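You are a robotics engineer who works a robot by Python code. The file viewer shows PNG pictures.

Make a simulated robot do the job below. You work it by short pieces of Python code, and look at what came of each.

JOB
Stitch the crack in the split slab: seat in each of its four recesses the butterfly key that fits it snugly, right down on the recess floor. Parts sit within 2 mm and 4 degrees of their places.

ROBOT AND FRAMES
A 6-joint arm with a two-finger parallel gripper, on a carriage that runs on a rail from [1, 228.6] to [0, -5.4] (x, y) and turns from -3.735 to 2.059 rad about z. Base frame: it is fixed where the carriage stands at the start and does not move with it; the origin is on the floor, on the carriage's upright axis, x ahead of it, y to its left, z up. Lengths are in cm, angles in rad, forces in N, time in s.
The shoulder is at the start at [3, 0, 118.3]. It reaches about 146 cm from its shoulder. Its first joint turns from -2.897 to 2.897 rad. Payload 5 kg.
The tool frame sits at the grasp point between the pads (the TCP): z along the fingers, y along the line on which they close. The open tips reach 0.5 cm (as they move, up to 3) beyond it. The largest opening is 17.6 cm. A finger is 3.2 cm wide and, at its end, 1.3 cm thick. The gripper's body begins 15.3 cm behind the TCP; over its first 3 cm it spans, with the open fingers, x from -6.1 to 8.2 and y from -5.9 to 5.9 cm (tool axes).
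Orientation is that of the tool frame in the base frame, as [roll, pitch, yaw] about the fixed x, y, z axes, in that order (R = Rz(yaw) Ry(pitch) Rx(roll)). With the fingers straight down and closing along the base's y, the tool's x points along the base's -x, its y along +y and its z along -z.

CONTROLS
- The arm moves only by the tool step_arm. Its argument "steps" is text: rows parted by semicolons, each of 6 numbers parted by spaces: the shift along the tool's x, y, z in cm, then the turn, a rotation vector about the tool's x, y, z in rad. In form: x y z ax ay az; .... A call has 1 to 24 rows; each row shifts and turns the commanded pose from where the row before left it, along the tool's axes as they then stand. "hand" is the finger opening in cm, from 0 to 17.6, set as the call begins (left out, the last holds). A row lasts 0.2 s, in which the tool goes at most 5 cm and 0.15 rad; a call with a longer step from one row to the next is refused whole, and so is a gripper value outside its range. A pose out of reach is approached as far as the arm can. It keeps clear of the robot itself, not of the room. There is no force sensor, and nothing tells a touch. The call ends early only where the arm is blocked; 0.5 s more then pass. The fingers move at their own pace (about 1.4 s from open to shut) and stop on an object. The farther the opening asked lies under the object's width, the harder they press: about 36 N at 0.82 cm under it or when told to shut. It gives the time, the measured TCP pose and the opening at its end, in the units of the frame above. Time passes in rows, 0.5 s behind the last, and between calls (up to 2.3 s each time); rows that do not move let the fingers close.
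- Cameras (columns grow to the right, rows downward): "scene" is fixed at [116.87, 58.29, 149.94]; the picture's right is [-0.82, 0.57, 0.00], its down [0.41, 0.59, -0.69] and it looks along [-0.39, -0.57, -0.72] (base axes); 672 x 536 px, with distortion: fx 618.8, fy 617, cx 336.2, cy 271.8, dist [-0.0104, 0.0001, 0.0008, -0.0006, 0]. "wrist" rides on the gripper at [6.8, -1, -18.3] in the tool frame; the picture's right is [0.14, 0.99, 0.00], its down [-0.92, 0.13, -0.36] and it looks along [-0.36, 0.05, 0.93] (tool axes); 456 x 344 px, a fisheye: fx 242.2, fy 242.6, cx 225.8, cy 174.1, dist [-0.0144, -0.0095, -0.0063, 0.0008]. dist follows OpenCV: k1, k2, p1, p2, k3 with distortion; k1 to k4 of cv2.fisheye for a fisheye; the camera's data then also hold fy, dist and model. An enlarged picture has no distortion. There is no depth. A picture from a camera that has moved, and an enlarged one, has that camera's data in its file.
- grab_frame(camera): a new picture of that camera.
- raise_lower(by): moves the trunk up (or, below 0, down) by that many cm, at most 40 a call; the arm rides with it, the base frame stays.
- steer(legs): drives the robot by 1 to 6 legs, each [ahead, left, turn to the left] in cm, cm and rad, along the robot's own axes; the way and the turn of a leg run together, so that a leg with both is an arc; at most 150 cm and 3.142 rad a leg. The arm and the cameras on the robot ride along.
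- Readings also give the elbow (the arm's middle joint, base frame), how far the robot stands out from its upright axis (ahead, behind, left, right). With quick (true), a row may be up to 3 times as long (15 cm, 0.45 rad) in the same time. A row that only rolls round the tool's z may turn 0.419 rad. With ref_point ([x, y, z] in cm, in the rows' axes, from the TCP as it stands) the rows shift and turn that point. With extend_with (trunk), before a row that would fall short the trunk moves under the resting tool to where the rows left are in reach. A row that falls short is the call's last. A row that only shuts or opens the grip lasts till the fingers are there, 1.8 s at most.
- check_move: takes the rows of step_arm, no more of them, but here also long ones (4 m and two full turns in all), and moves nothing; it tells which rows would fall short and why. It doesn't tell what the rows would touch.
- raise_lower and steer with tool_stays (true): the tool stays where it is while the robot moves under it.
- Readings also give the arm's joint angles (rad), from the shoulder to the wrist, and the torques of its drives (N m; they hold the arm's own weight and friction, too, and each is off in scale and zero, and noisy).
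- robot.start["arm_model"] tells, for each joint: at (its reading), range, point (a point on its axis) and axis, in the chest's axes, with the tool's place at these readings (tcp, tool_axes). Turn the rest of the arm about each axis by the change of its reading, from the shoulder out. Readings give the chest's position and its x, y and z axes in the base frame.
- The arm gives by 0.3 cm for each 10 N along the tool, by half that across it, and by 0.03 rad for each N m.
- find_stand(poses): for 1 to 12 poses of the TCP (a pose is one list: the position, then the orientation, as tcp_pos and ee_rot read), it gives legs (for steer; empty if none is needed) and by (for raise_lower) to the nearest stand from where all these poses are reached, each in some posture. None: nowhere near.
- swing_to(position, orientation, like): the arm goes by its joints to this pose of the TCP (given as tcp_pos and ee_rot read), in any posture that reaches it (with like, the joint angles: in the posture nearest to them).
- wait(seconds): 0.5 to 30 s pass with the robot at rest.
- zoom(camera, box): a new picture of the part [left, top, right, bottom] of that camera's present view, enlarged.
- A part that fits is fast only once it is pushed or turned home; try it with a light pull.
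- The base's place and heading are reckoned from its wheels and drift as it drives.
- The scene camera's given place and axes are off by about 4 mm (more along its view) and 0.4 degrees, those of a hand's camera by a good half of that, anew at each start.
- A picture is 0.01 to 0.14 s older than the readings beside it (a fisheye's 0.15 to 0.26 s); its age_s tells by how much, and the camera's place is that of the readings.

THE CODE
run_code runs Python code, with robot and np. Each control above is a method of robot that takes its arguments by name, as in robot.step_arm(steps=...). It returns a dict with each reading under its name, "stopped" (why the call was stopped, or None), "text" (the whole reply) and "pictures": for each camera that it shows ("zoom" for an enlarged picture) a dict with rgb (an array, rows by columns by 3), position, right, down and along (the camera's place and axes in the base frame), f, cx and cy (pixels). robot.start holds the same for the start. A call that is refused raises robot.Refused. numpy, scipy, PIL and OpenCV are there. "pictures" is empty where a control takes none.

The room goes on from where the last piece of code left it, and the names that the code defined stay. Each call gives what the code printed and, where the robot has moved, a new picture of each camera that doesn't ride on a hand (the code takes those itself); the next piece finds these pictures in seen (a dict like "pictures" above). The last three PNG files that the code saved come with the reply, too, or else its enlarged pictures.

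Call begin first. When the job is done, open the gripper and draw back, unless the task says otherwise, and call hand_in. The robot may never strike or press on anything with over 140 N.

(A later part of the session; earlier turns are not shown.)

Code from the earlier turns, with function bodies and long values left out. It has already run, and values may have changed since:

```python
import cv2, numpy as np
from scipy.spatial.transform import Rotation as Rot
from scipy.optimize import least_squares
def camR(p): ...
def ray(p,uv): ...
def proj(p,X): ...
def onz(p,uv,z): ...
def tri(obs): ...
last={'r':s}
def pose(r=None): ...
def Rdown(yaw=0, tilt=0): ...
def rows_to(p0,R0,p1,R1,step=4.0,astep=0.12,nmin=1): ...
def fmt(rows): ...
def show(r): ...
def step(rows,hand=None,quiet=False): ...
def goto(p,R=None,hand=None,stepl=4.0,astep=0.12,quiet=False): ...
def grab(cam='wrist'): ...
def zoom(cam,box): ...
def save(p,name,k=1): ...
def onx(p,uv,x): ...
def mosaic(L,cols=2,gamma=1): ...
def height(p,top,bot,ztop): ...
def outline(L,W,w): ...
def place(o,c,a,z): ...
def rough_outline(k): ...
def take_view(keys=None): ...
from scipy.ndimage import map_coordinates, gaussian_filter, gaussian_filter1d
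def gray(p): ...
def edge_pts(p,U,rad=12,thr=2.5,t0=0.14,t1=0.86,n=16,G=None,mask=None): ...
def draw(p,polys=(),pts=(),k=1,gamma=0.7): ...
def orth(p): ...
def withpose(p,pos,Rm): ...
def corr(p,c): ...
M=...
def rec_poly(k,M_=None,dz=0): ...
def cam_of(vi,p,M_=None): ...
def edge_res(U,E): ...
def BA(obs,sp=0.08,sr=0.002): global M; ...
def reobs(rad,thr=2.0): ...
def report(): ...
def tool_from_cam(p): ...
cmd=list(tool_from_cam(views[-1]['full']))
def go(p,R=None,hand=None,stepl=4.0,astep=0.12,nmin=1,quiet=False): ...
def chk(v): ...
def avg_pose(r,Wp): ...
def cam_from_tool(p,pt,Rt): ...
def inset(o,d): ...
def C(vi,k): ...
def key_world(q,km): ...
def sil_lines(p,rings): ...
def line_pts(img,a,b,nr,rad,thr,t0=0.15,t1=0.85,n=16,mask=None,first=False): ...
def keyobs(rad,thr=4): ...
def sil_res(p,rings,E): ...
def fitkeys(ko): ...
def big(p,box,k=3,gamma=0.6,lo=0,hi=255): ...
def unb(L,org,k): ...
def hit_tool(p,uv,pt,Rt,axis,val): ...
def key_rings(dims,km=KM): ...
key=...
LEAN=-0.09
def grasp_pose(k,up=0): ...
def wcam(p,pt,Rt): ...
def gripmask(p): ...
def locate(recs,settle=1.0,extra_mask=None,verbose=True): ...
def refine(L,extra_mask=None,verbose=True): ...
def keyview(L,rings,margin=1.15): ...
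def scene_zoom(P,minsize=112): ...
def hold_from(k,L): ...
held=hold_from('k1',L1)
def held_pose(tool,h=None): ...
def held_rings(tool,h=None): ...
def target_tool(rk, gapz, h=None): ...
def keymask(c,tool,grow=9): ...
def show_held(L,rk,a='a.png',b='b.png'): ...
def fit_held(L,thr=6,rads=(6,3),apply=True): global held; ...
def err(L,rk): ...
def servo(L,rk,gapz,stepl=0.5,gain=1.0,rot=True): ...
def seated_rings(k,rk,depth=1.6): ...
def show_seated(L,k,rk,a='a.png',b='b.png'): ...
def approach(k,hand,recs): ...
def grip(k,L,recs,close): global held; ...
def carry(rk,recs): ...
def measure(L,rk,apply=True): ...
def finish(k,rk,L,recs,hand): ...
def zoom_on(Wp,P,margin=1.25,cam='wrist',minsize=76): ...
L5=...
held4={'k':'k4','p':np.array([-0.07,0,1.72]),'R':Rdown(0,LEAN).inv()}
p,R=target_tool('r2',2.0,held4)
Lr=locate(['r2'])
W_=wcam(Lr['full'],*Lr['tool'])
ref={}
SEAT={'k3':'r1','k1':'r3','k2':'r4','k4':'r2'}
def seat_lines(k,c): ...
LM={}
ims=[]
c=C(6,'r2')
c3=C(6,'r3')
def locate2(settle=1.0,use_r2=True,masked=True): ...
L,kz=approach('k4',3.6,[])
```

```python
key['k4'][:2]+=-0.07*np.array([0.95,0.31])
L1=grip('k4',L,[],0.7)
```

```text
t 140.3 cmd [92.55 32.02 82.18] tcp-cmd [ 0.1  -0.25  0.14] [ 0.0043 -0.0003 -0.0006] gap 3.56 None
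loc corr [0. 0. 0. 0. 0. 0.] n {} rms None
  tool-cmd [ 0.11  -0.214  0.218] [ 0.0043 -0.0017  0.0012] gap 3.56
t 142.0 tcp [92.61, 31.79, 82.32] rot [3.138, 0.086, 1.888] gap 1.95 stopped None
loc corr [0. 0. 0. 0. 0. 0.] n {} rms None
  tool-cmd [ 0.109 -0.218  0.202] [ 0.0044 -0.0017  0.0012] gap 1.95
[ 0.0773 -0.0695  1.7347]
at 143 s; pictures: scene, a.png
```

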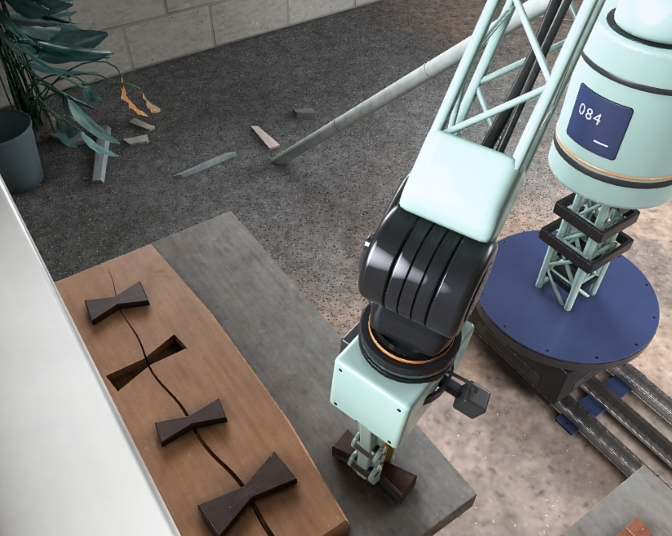

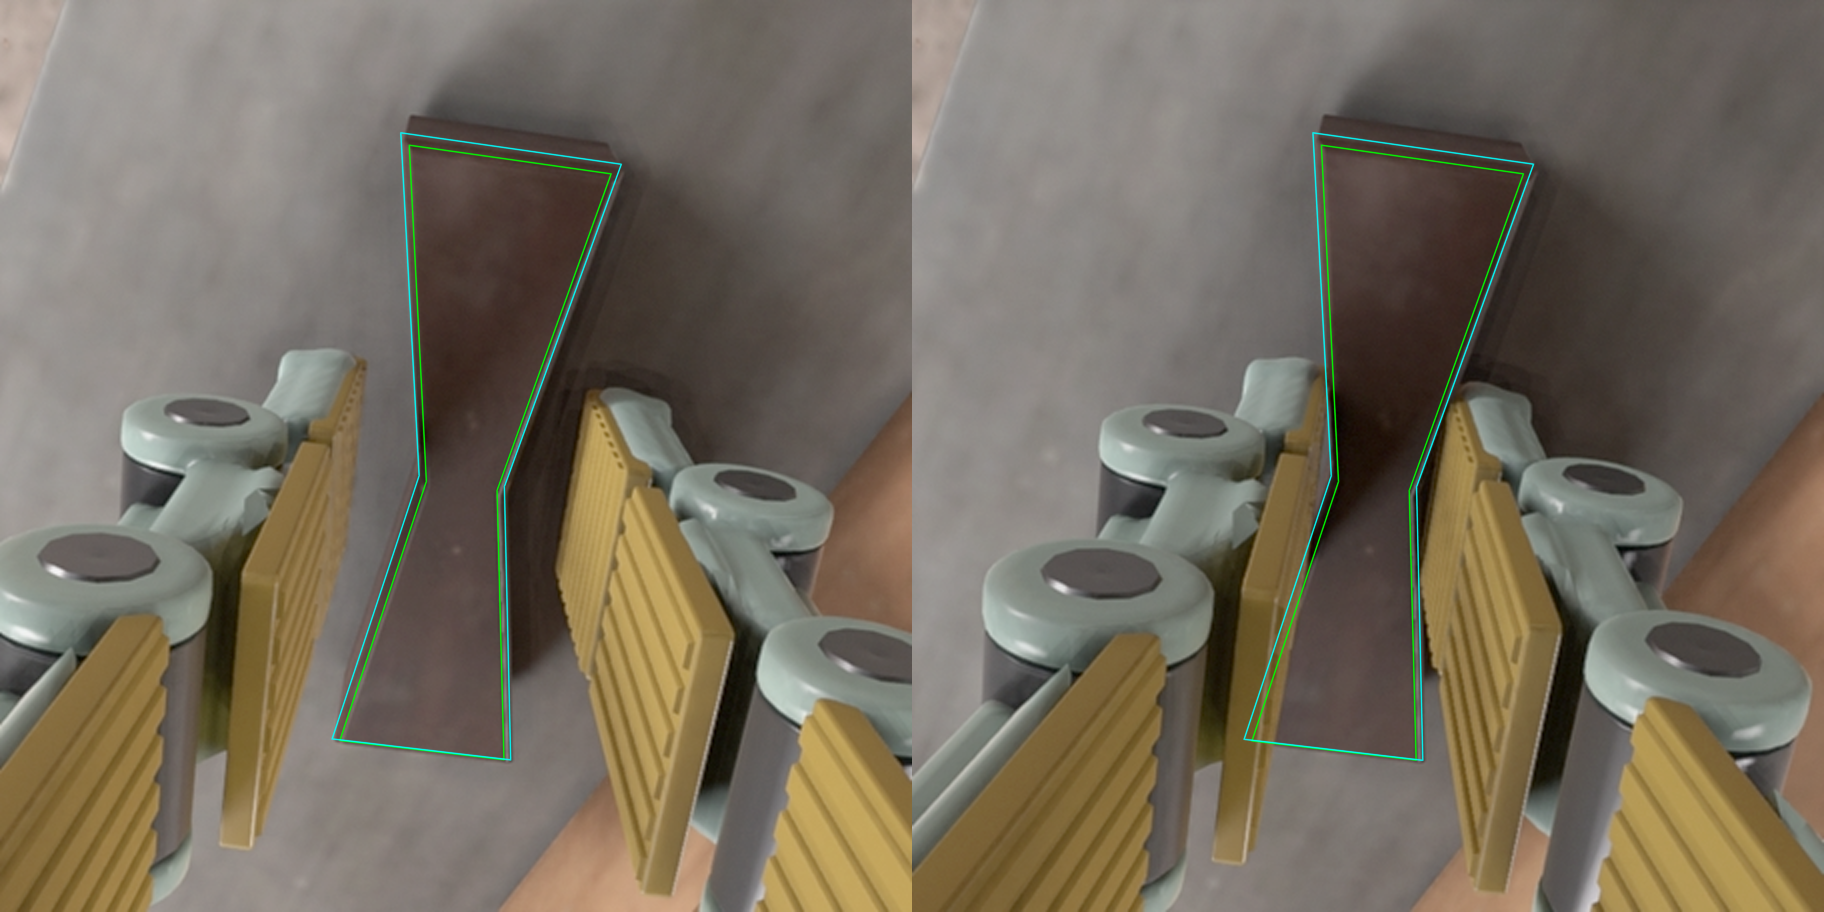

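```python
held['p']=np.array([0.03,-0.03,1.78])
go(cmd[0]+[0,0,1.5],stepl=0.75)
go(cmd[0]+[0,0,7],stepl=2.5)
p,R=target_tool('r2',4.5);go([98,p[1],p[2]],R,stepl=3,astep=0.1)
go(p+[-0.1,0.12,0],R,stepl=2)
p,R=target_tool('r2',2.0);go(p+[-0.1,0.12,-0.1],R,stepl=1)
L2=locate2();measure(L2,'r2')
```

```text
t 143.8 cmd [92.55 32.02 83.68] tcp-cmd [-0.01 -0.13  0.13] [ 0.0049 -0.0022 -0.0004] gap 1.95 None
t 144.9 cmd [92.55 32.02 90.68] tcp-cmd [ 0.03 -0.19  0.19] [ 0.0049 -0.0022 -0.0004] gap 1.95 None
t 148.2 cmd [98.    3.63 91.11] tcp-cmd [ 0.05 -0.18  0.22] [ 0.0023 -0.0054 -0.0042] gap 1.95 None
t 149.8 cmd [109.47   3.75  91.11] tcp-cmd [ 0.1  -0.26  0.15] [0.0058 0.0062 0.0003] gap 1.95 None
t 150.8 cmd [109.47   3.75  88.51] tcp-cmd [ 0.07 -0.11  0.12] [ 0.0036 -0.0002 -0.003 ] gap 1.95 None
loc corr [ 0.0969 -0.1228 -0.0081 -0.001  -0.      0.0024] n [16, 16, 16, 5, 16, 16, 16, 16, 0, 0, 0, 0, 0, 16] rms 0.1
  tool-cmd [ 0.149 -0.155  0.163] [ 0.003  -0.0016  0.0004] gap 1.95
held corr [-0.0239  0.0104 -0.0356  0.0005  0.0019  0.0013]
   [(17, 0.1), (6, -2.8), (22, -1.6), (22, 0.2), (19, 0.2), None]
   [(7, 0.2), (15, 0.4), (14, 0.1), (5, 0.9), None, (24, -0.1)]
key bottom - recess [ 0.068 -0.02   2.101] rot [ 0.0024 -0.     -0.0009]
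at 152 s; pictures: scene, a.png, b.png
```

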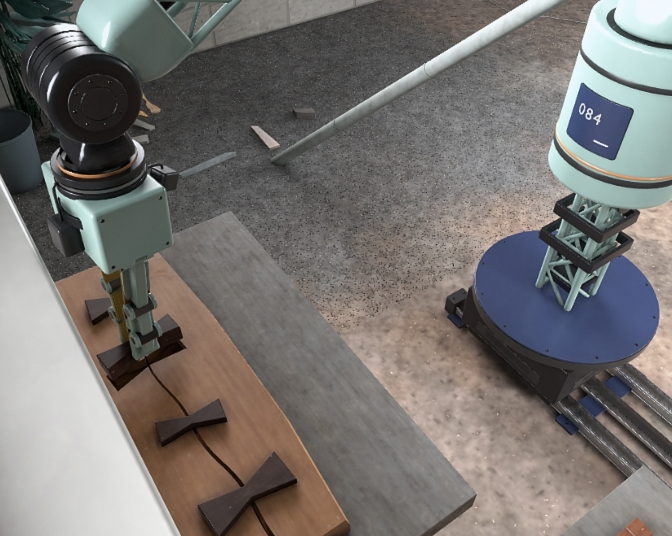

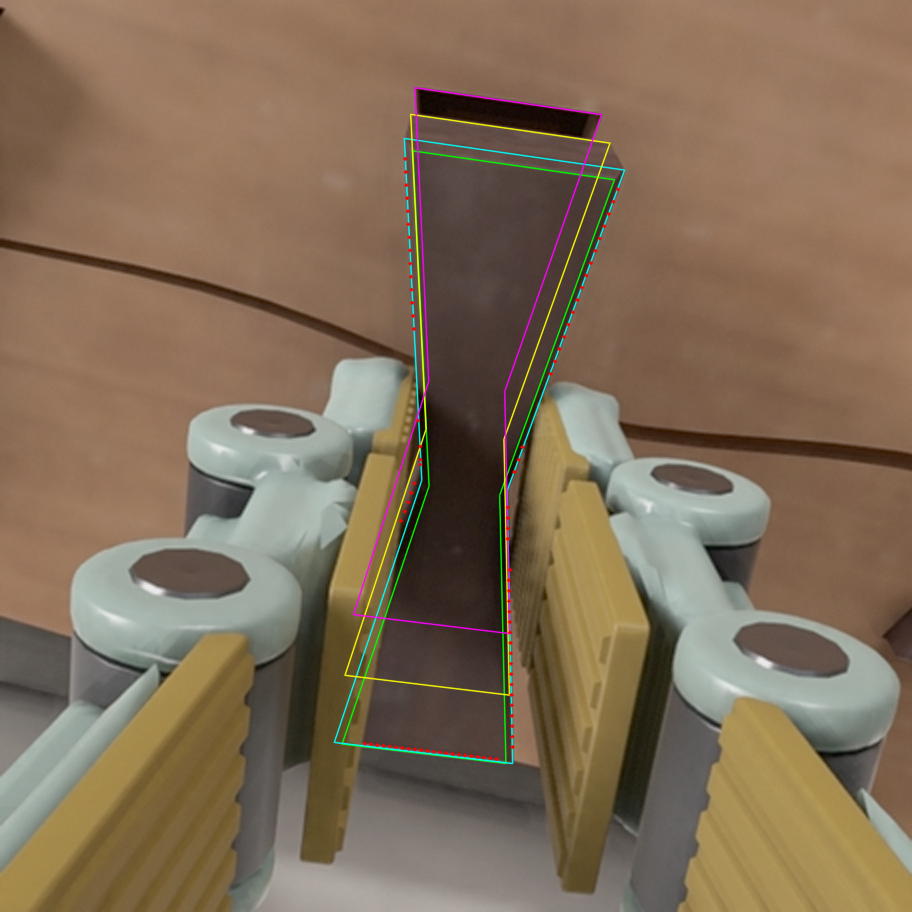

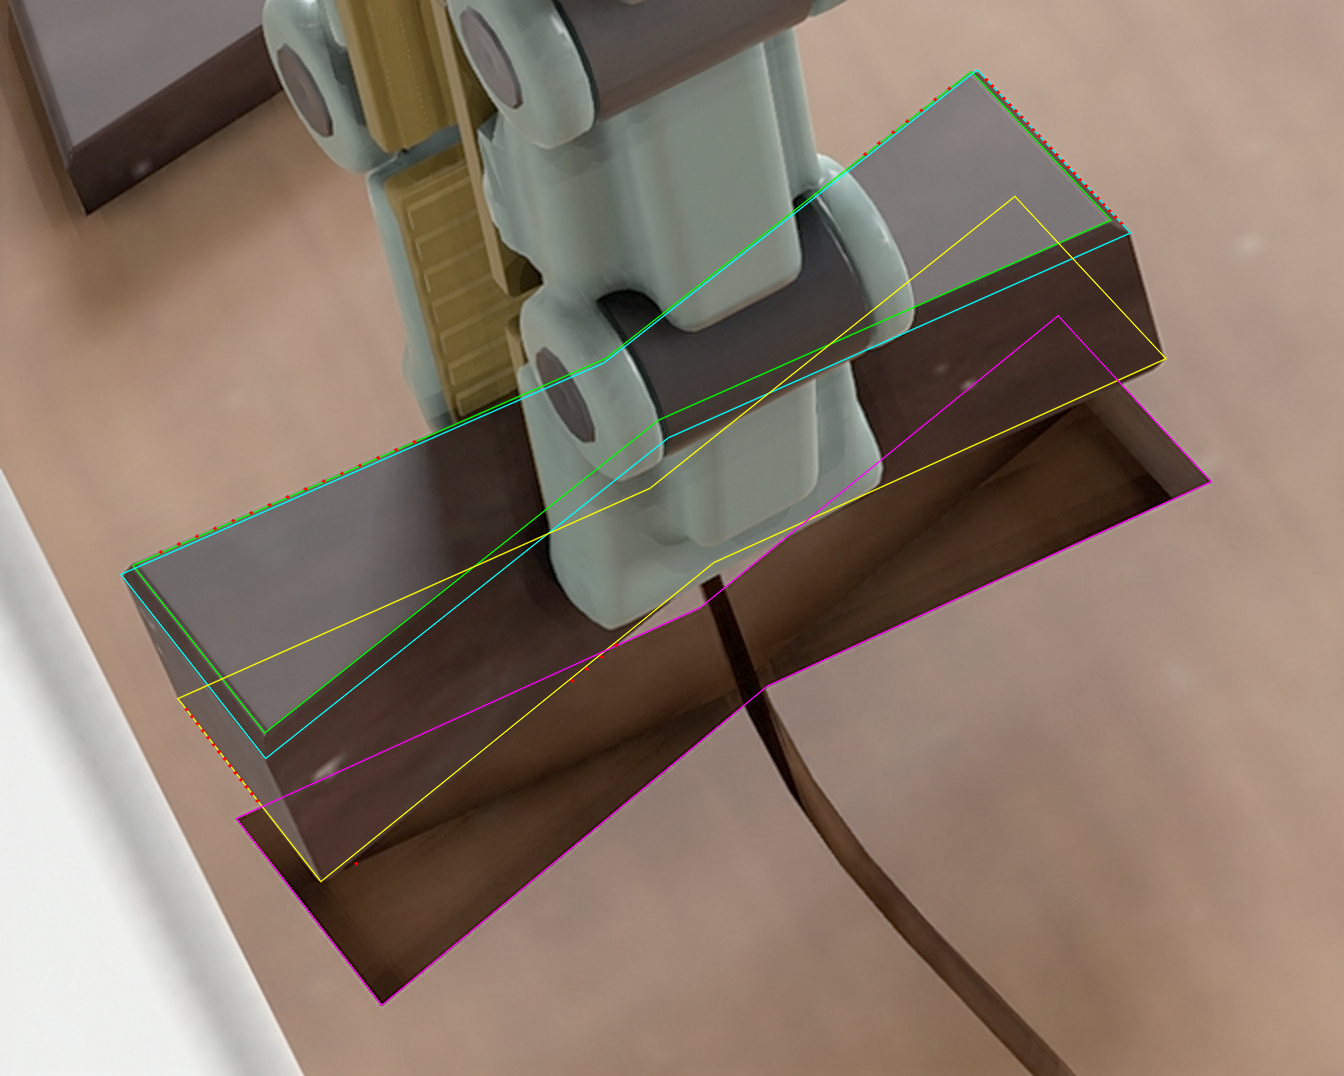

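```python
servo(L2,'r2',0.6,rot=False)
L3=locate2();measure(L3,'r2')
e=err(L3,'r2');Rr=Rot.from_euler('z',M['rec']['r2'][2])
go(cmd[0]+Rr.apply([-0.6*e[0],-0.6*e[1],0.12-e[2]]),stepl=0.25)
L4=locate2();measure(L4,'r2',apply=False)
```

```text
t 153.1 cmd [109.4    3.76  87.01] tcp-cmd [ 0.09 -0.16  0.21] [ 0.0038 -0.0011 -0.003 ] gap 1.95 None
loc corr [ 0.0521  0.0565 -0.0479 -0.0004  0.      0.0022] n [16, 16, 16, 14, 16, 16, 16, 16, 0, 0, 0, 0, 0, 0] rms 0.08
  tool-cmd [ 0.156 -0.149  0.188] [ 0.0033 -0.0008  0.0005] gap 1.95
held corr [ 0.0105 -0.0067  0.0023  0.003  -0.0002 -0.0002]
   [(8, -0.1), None, (22, -0.7), (22, 0.3), (12, 0.1), None]
   [(7, 0.3), (15, 0.4), (5, -0.4), None, None, (24, -0.2)]
key bottom - recess [-0.006 -0.008  0.621] rot [-0.0003  0.0005 -0.0009]
key bottom - recess [-0.006 -0.008  0.621] rot [-0.0003  0.0005 -0.0009]
t 155.0 cmd [109.4    3.76  86.51] tcp-cmd [ 0.11 -0.18  0.07] [ 0.0036 -0.0002 -0.003 ] gap 1.95 None
loc corr [ 0.0162 -0.0637  0.0327 -0.0001  0.0001  0.0021] n [16, 16, 16, 13, 16, 16, 16, 16, 0, 0, 0, 0, 0, 0] rms 0.13
  tool-cmd [ 0.151 -0.167  0.155] [ 0.0038 -0.0001  0.0004] gap 1.95
held corr [ 0.0112 -0.0045  0.0203  0.0026 -0.0005  0.0001]
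   [(5, -0.2), None, (22, -0.2), (17, 0.4), (6, 0.3), (24, 1.9)]
   [(7, 0.4), (15, 0.3), None, None, None, (24, -0.4)]
key bottom - recess [-0.012 -0.018  0.087] rot [ 0.0002  0.0012 -0.001 ]
at 156 s; pictures: scene, a.png, b.png
```

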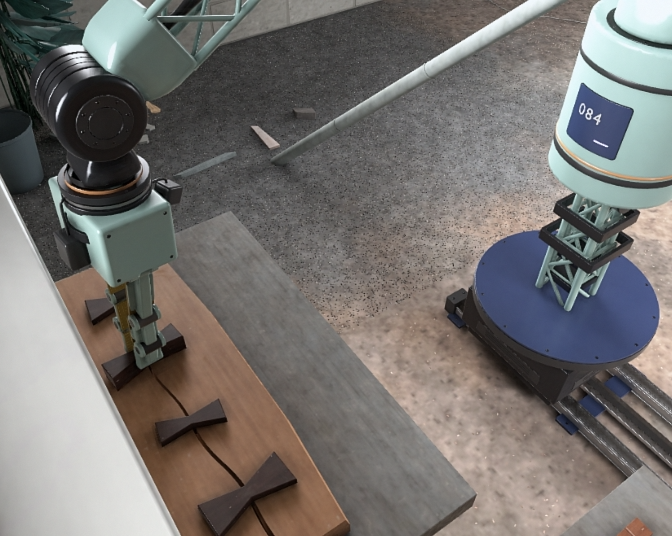

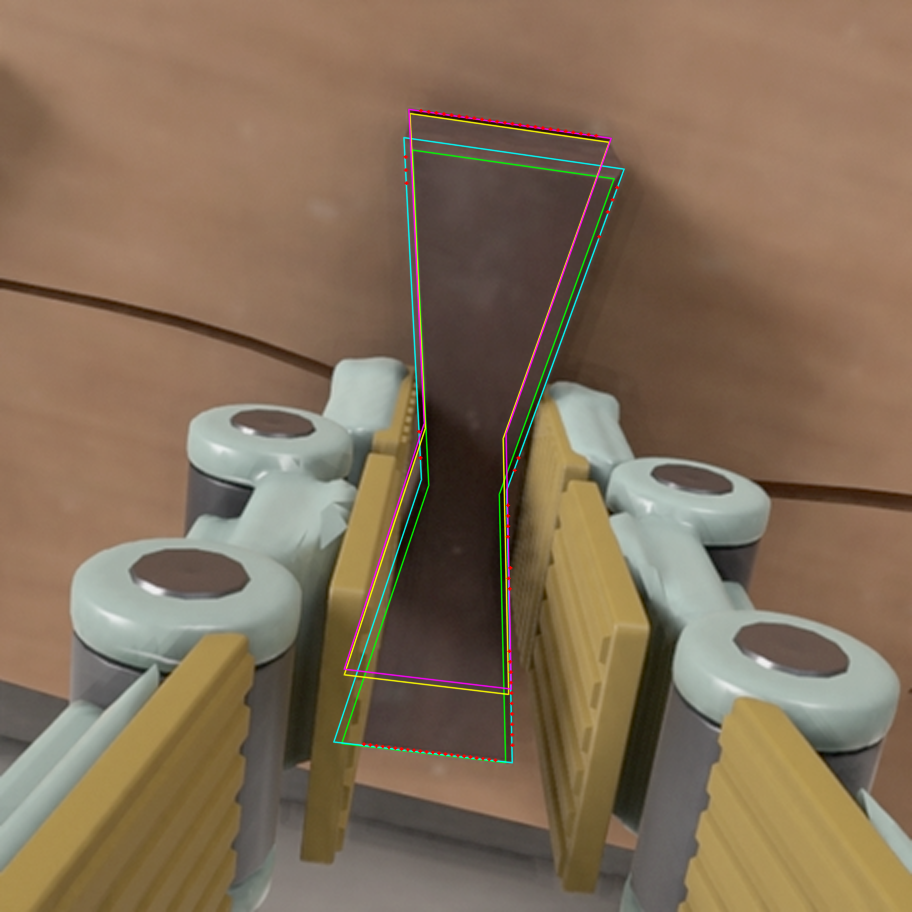

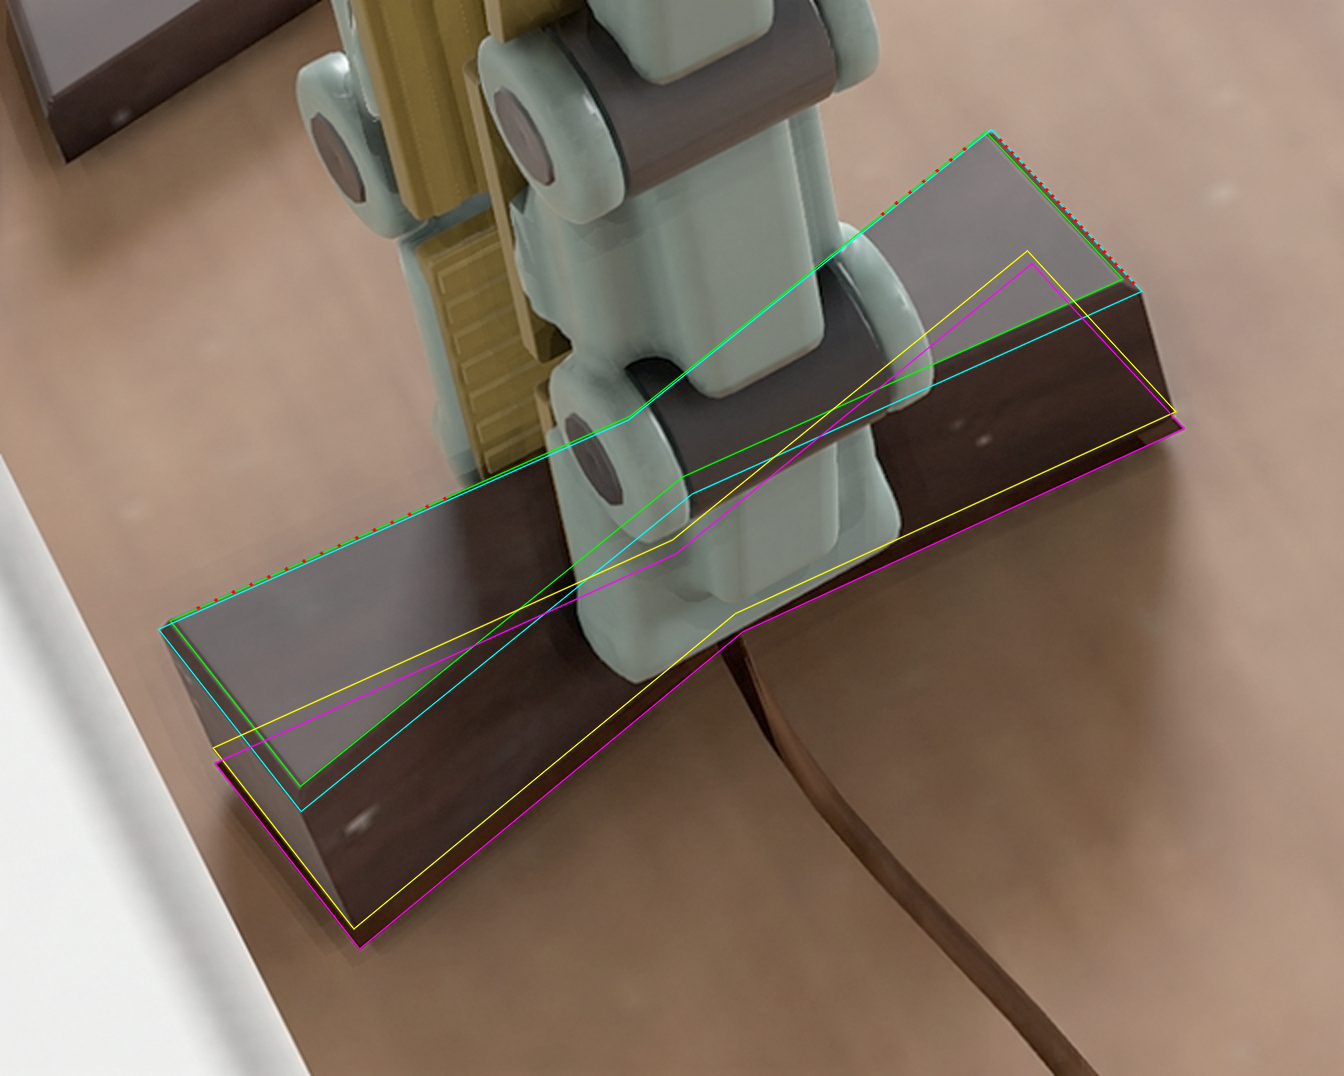

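```python
go(cmd[0]+[0.01,0.01,-0.65],stepl=0.13)
L5=locate2(use_r2=False);show_held(L5,'r2');print(L5['r']['joint torques'],L4['r']['joint torques'])
```

```text
t 157.3 cmd [109.41   3.77  85.86] tcp-cmd [-0.02 -0.21  0.33] [ 0.0036 -0.0002 -0.003 ] gap 1.95 None
loc corr [ 0.1263 -0.03   -0.1363 -0.0001 -0.0001  0.0014] n [16, 16, 16, 13, 16, 16, 16, 16] rms 0.1
  tool-cmd [ 0.125 -0.181  0.165] [ 0.0041 -0.0001  0.0005] gap 1.95
key bottom - recess [-0.028 -0.018 -0.553] rot [ 0.0006  0.0011 -0.0008]
[3.03, -80.42, -4.57, -17.72, -0.28, 0.06, 0.21] [0.93, -79.4, -4.45, -18.6, -0.36, -0.01, -0.19]
at 158 s; pictures: scene, a.png, b.png
```

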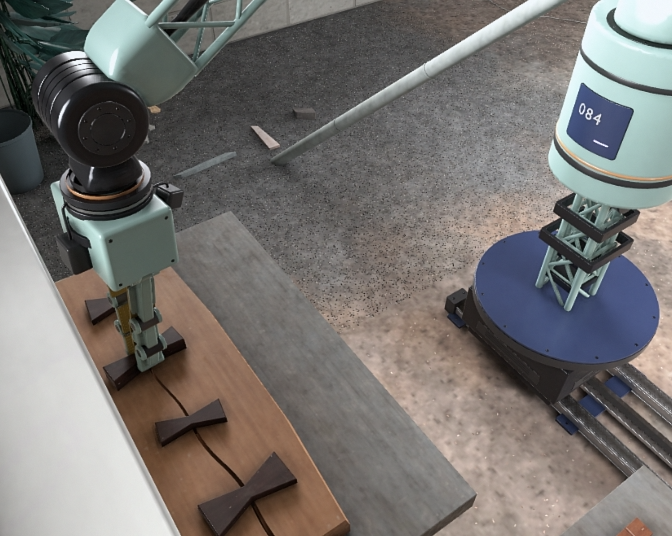

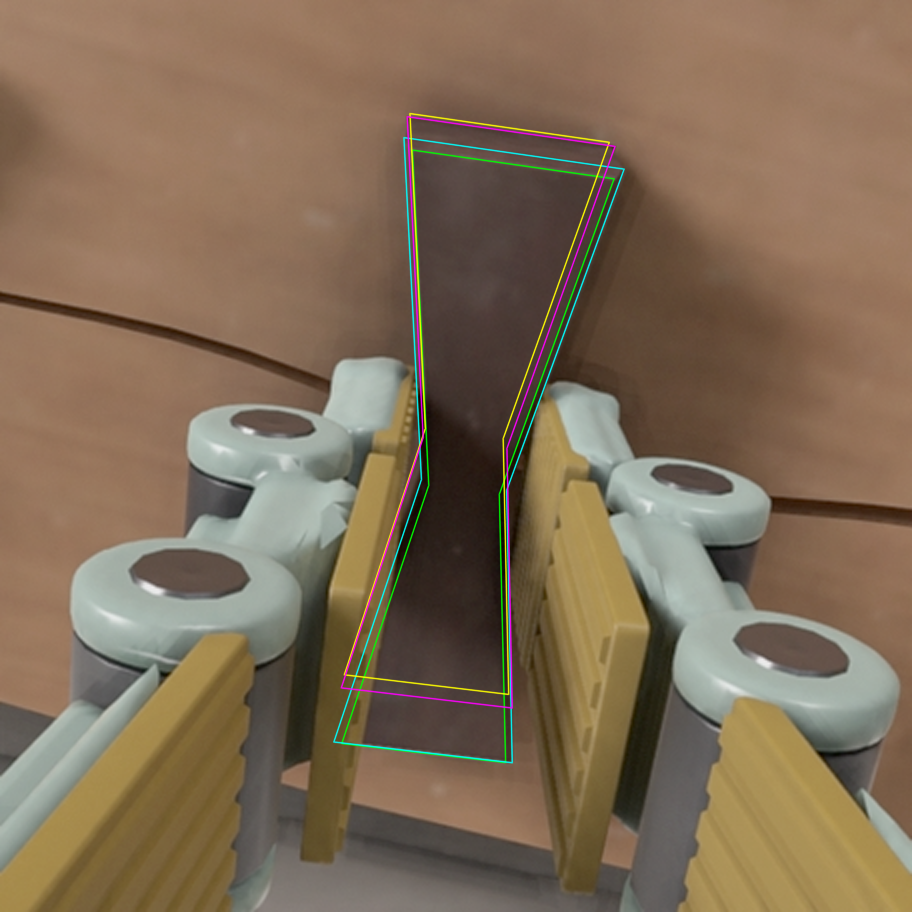

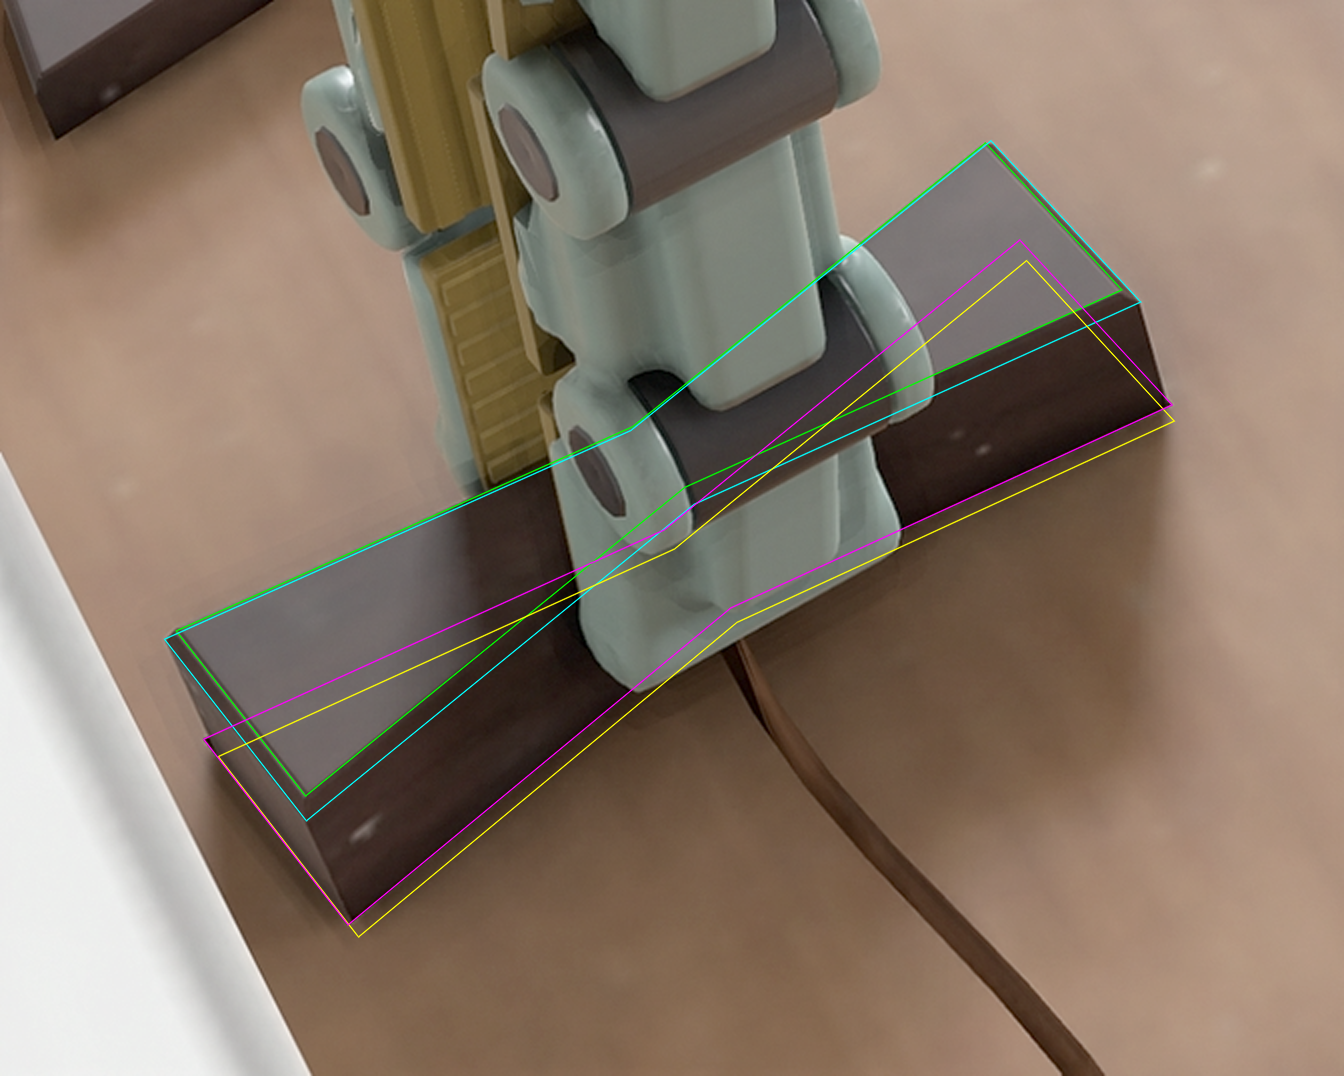

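```python
dz=85.24-L5['tool'][0][2];print(dz)
go(cmd[0]+[0.02,0.01,dz],stepl=0.15)
L6=locate2(use_r2=False);err(L6,'r2');print(L6['r']['joint torques'])
step([np.zeros(6)],hand=3.5)
go(cmd[0]+[0,0,3.0],stepl=1)
L7=locate2(use_r2=False);kz,sz=show_seated(L7,'k4','r2')
```

```text
-0.7819264306309464
t 159.8 cmd [109.43   3.78  85.08] tcp-cmd [ 0.07 -0.2   0.1 ] [ 0.0036 -0.0002 -0.003 ] gap 1.95 None
loc corr [ 0.0301  0.0038  0.0175 -0.      0.0001  0.0025] n [16, 16, 16, 16, 16, 16, 16, 16] rms 0.16
  tool-cmd [ 0.1   -0.191  0.118] [ 0.0036 -0.0003  0.0005] gap 1.95
key bottom - recess [-0.033 -0.02  -1.382] rot [ 0.0001  0.001  -0.0009]
[2.02, -79.74, -4.63, -17.21, -0.1, -0.2, 0.27]
t 161.6 tcp [109.51, 3.66, 85.28] rot [3.135, 0.087, -3.011] gap 3.55 stopped None
t 162.7 cmd [109.43   3.78  88.08] tcp-cmd [-0.01 -0.17  0.01] [ 0.0038 -0.0011 -0.003 ] gap 3.55 None
loc corr [ 0.1135 -0.0597  0.0692 -0.      0.0001  0.0019] n [16, 16, 16, 13, 16, 16, 15, 16] rms 0.15
  tool-cmd [ 0.117 -0.202  0.18 ] [ 0.0031 -0.0011  0.0002] gap 3.55
at 164 s; pictures: scene, a.png, b.png
```

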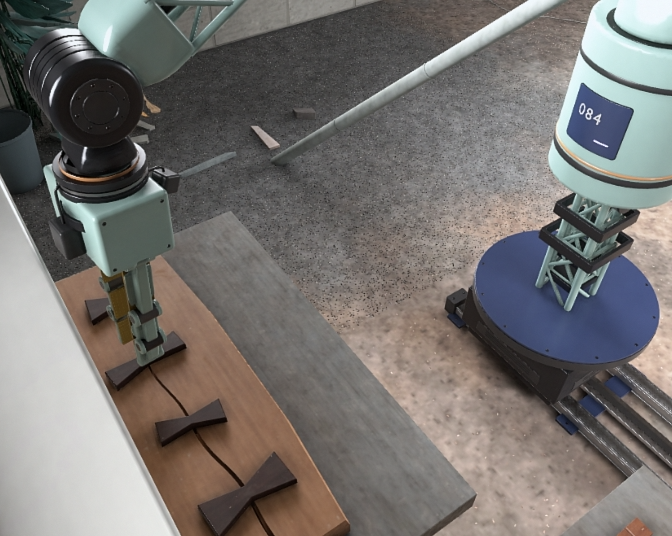

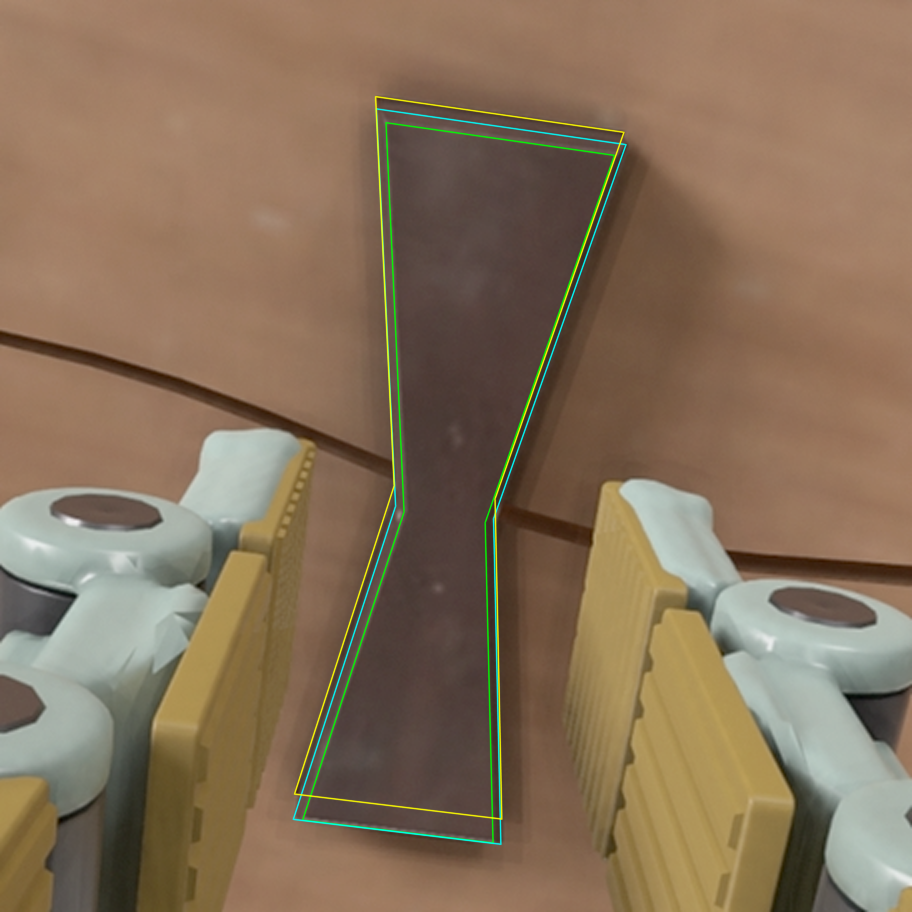

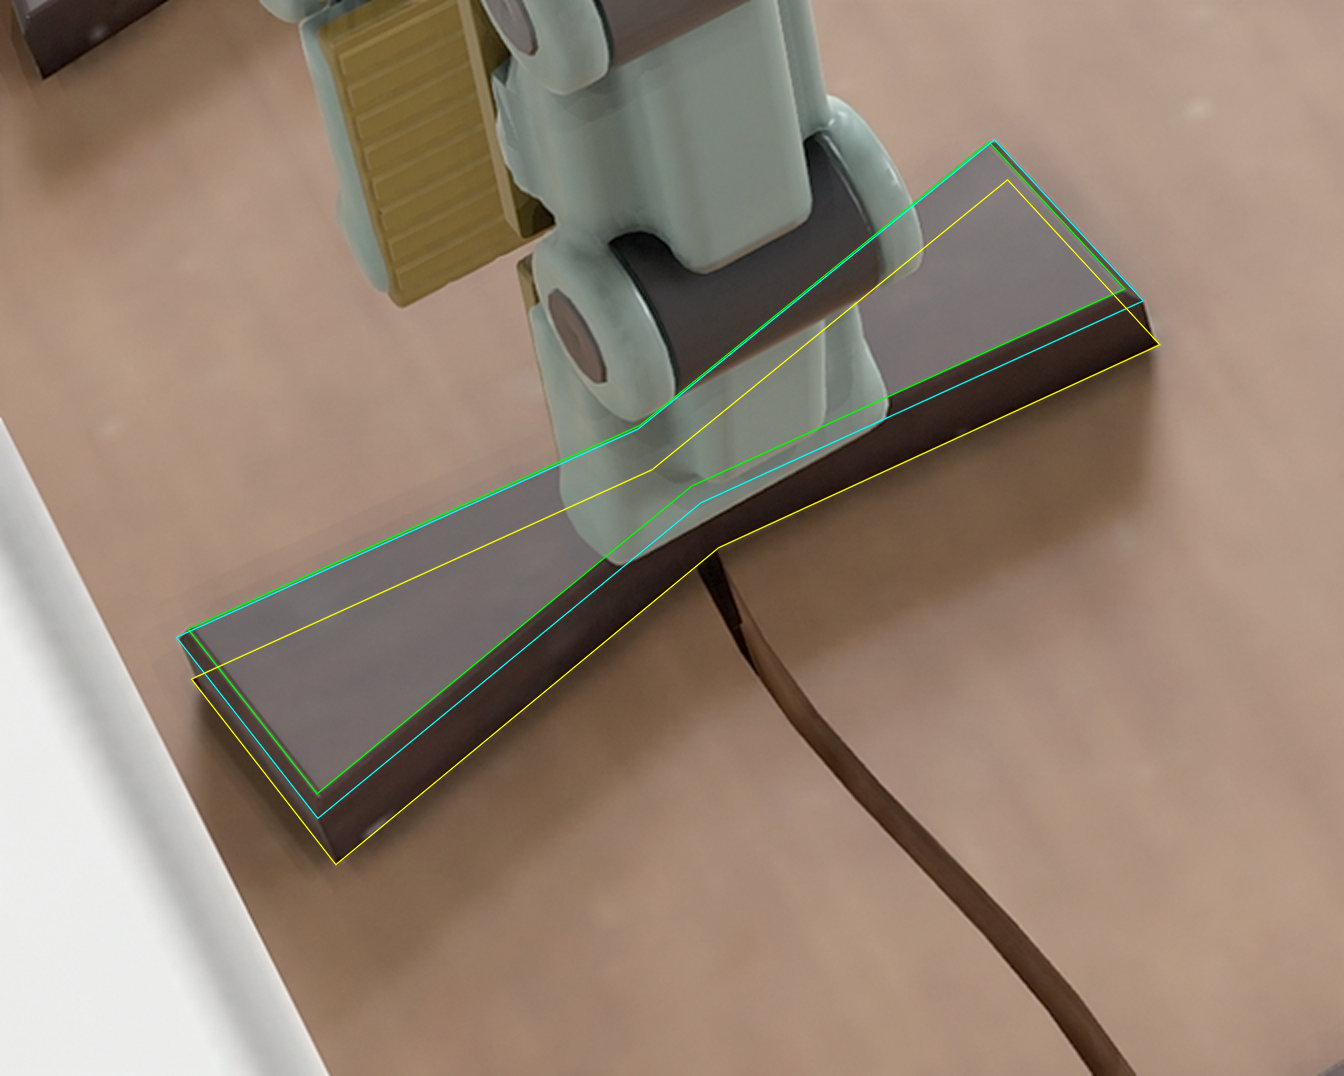

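```python
def press(k,zoff):
    rk=SEAT[k];q=M['rec'][rk];R=Rdown(q[2],LEAN);top=M['z']+1.0
    p=np.array([q[0]-0.1,q[1]+0.1,top+0.145-zoff])-R.apply([0,0,2.8])
    go(p+[0,0,2.5],R,hand=0.0,stepl=2.5);robot.wait(seconds=0.7)
    sr=seated_rings(k,rk);a=scene_zoom(np.vstack(sr))
    go(p+[0,0,0.4],stepl=0.7);t0=last['r']['joint torques']
    go(p+[0,0,-0.55],stepl=0.12);r=robot.wait(seconds=0.5);print('  pressed',r['tcp_pos'],np.array(r['joint torques'])-t0)
    go(p+[0,0,2.5],stepl=0.8);robot.wait(seconds=0.5)
    b=scene_zoom(np.vstack(sr))
    return [draw(c,[proj(c,sr[0]),proj(c,rec_poly(rk))]) for c in (a,b)]
ims=press('k4',0.15);save(mosaic(ims),'a.png')
```

```text
t 164.4 cmd [109.35   3.69  88.52] tcp-cmd [ 0.12 -0.22  0.26] [ 0.0061  0.0038 -0.0018] gap 0.01 None
t 166.2 cmd [109.35   3.69  86.42] tcp-cmd [-0.03 -0.22  0.2 ] [ 0.0031 -0.0036  0.0029] gap 0.01 None
t 167.8 cmd [109.35   3.69  85.47] tcp-cmd [ 0.12 -0.3   0.51] [ 0.0031 -0.0036 -0.0001] gap 0.01 None
  pressed [109.47, 3.39, 85.98] [ 2.24  4.61  2.5   2.04  0.03 -0.08  0.2 ]
t 169.6 cmd [109.35   3.69  88.52] tcp-cmd [ 0.1  -0.15  0.15] [ 0.003  -0.0026  0.0019] gap 0.01 None
at 170 s; pictures: scene, a.png
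```

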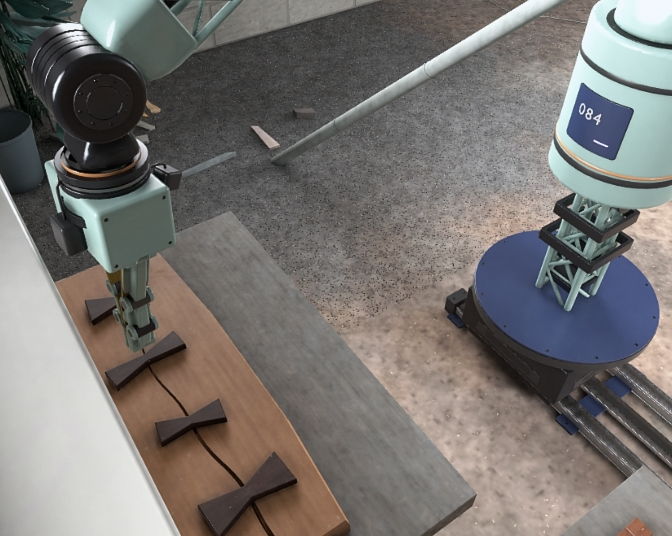

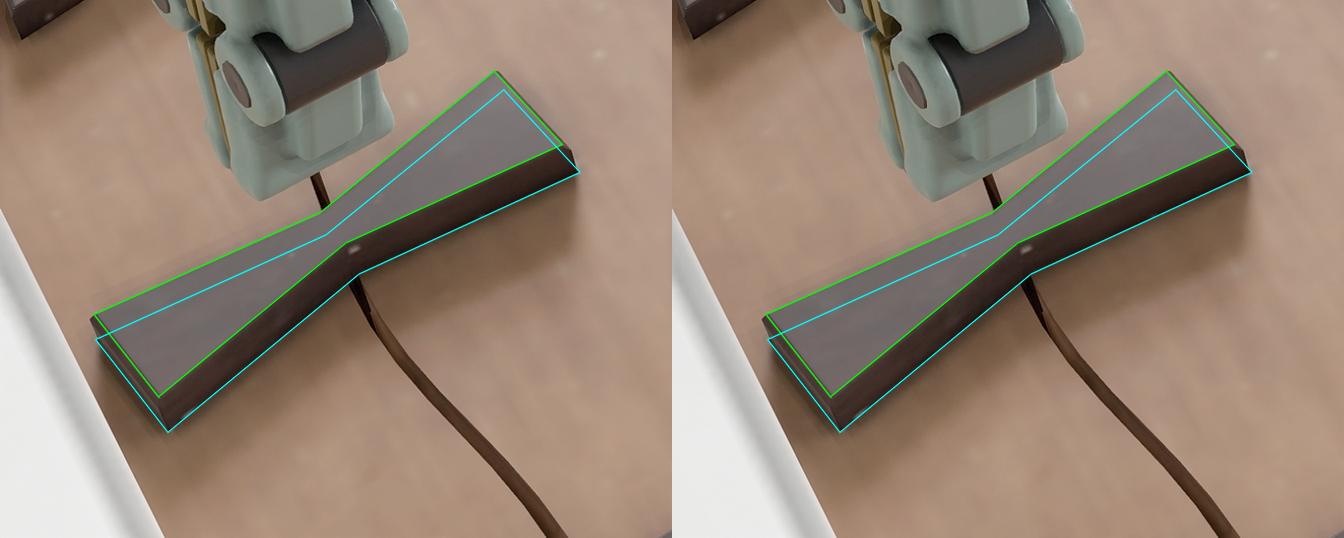

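```python
ims=press('k3',0.25)+press('k1',0.25)+press('k2',0.35)
save(mosaic(ims),'a.png')
```

```text
t 171.6 cmd [108.83  -8.28  88.42] tcp-cmd [ 0.04 -0.14  0.02] [ 0.0094 -0.0021 -0.0007] gap 0.01 None
t 173.3 cmd [108.83  -8.28  86.32] tcp-cmd [ 0.06 -0.1   0.11] [ 0.0072 -0.0038 -0.0009] gap 0.01 None
t 175.0 cmd [108.83  -8.28  85.37] tcp-cmd [ 0.11 -0.12  0.68] [ 0.0054 -0.0016 -0.004 ] gap 0.01 None
  pressed [108.95, -8.4, 86.04] [ 0.57  7.45 -0.74  4.35  0.13  0.32 -0.17]
t 176.8 cmd [108.83  -8.28  88.42] tcp-cmd [ 0.13 -0.14  0.13] [ 0.0052 -0.0036 -0.003 ] gap 0.01 None
t 179.7 cmd [108.53  15.79  88.42] tcp-cmd [ 0.06 -0.21  0.24] [-0.0025  0.0004 -0.0004] gap 0.01 None
t 181.3 cmd [108.53  15.79  86.32] tcp-cmd [ 0.09 -0.11  0.16] [ 0.0009  0.0019 -0.0001] gap 0.01 None
t 183.0 cmd [108.53  15.79  85.37] tcp-cmd [ 0.05 -0.11  0.51] [0.0029 0.0016 0.0001] gap 0.01 None
  pressed [108.58, 15.68, 85.88] [-0.13  7.32 -1.1   3.99  0.21 -0.19 -0.28]
t 184.8 cmd [108.53  15.79  88.42] tcp-cmd [ 0.1  -0.15  0.19] [0.0027 0.0006 0.0001] gap 0.01 None
t 186.7 cmd [107.2   27.76  88.32] tcp-cmd [ 0.05 -0.1   0.08] [-0.0064 -0.0025  0.0033] gap 0.01 None
t 188.3 cmd [107.2   27.76  86.22] tcp-cmd [ 0.16 -0.2   0.2 ] [-0.0007  0.0009  0.0009] gap 0.01 None
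t 190.0 cmd [107.2   27.76  85.27] tcp-cmd [ 0.15 -0.14  0.65] [0.0005 0.001  0.001 ] gap 0.01 None
  pressed [107.35, 27.62, 85.92] [ 0.18 10.1  -1.24  3.03  0.39  0.13 -0.06]
t 191.7 cmd [107.2   27.76  88.32] tcp-cmd [ 0.07 -0.26  0.12] [ 0.0007 -0.0009  0.001 ] gap 0.01 None
at 192 s; pictures: scene, a.png
```

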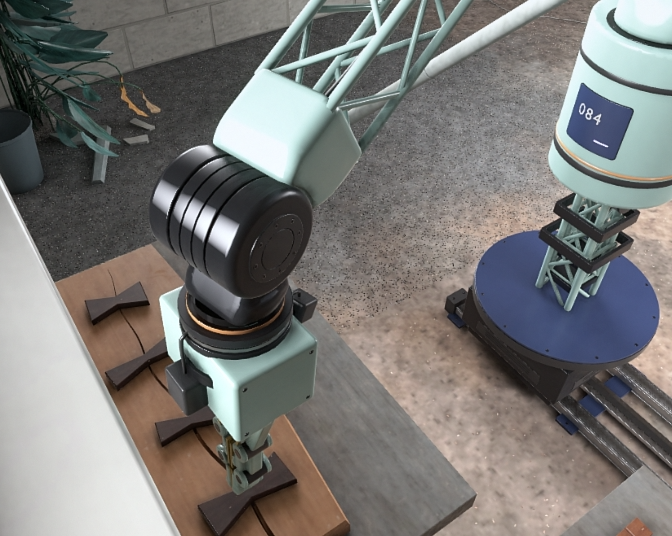

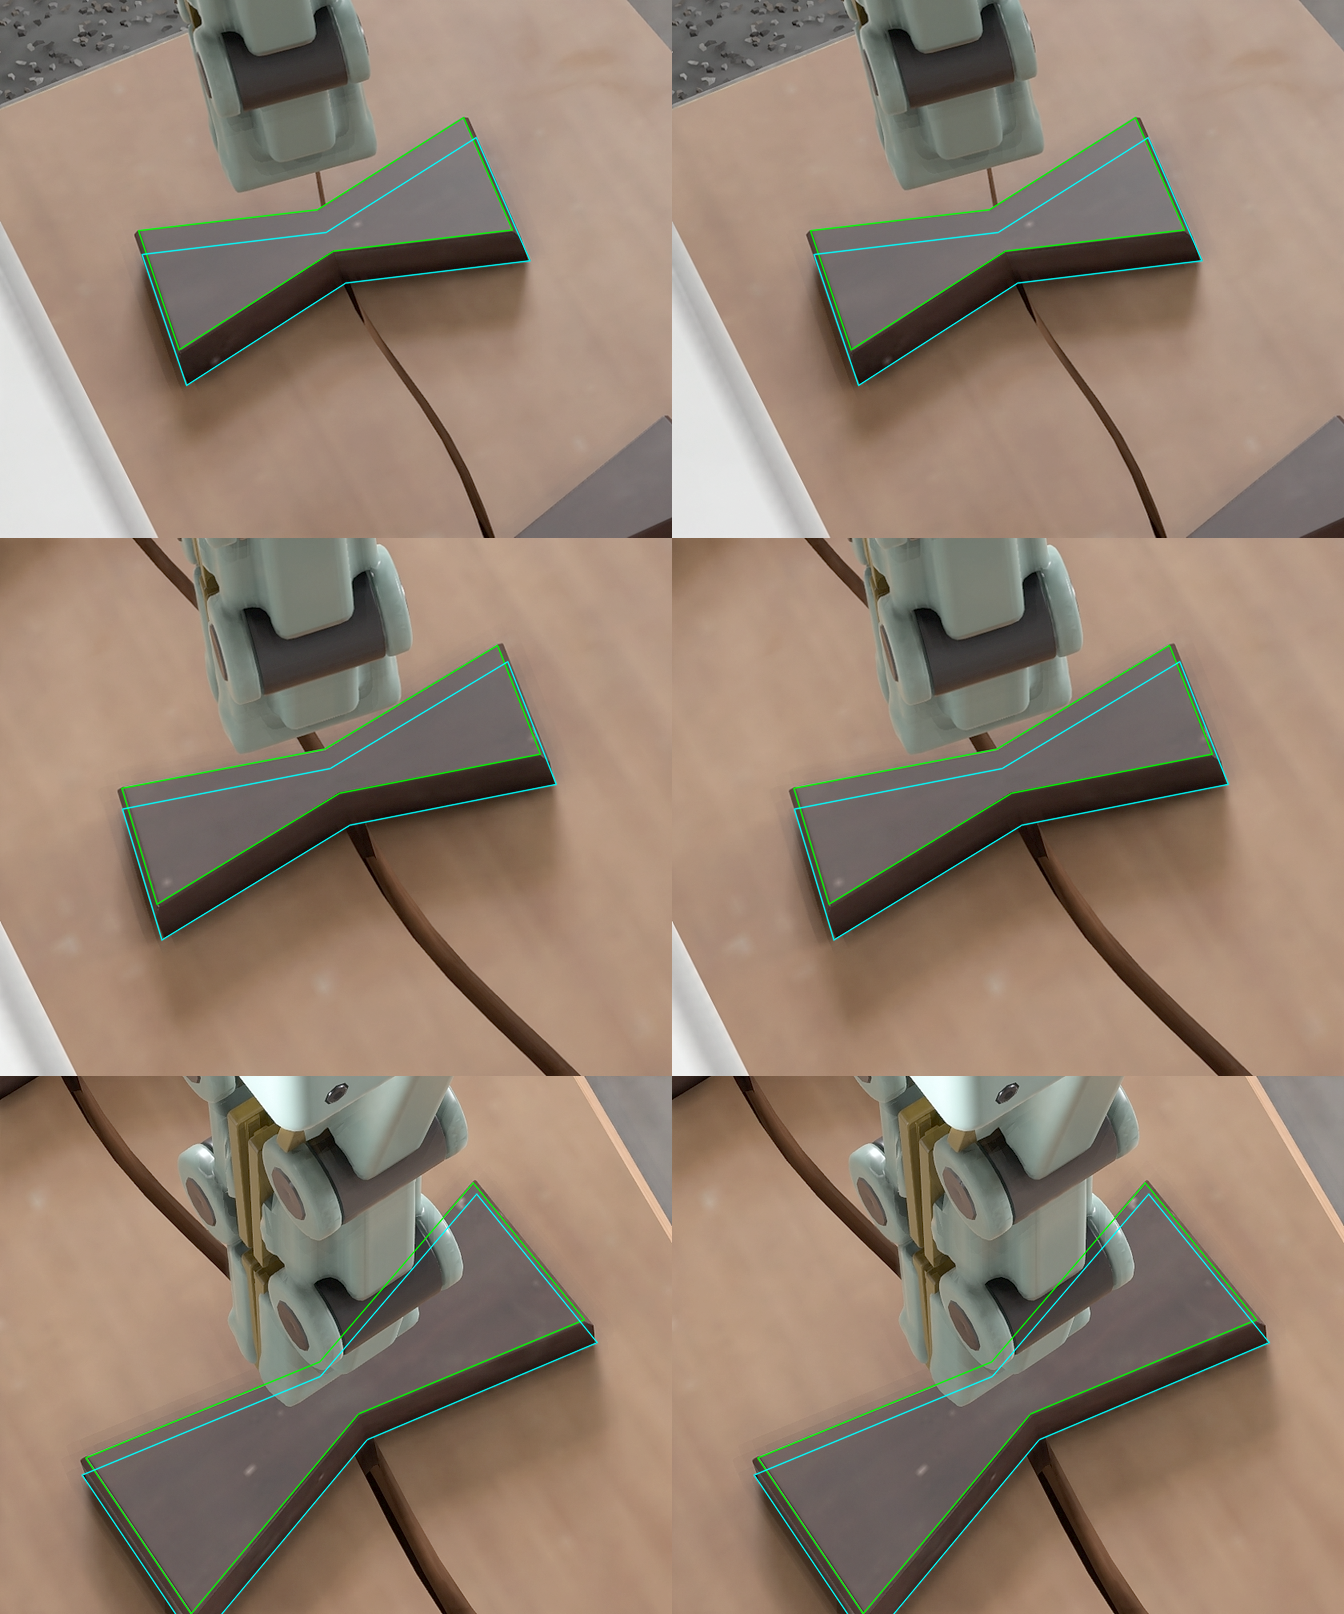

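```python
go([97,24,94],stepl=2.5)
go([80,15,106],Rdown(0,-0.1),hand=17.6,stepl=3)
robot.wait(seconds=1.5)
z=corr(zoom('scene',[40,230,420,534]),M['sc'])
save(z,'a.png',1.5)
z=zoom('wrist',[95,130,355,320]);save(z,'w.png',2)
```

```text
t 193.6 cmd [97. 24. 94.] tcp-cmd [ 0.18 -0.28  0.35] [ 0.0047 -0.0137  0.0023] gap 0.01 None
t 195.7 cmd [ 80.  15. 106.] tcp-cmd [ 0.12 -0.1   0.16] [ 0.0076 -0.016   0.0044] gap 17.6 None
at 197 s; pictures: scene, a.png, w.png
```

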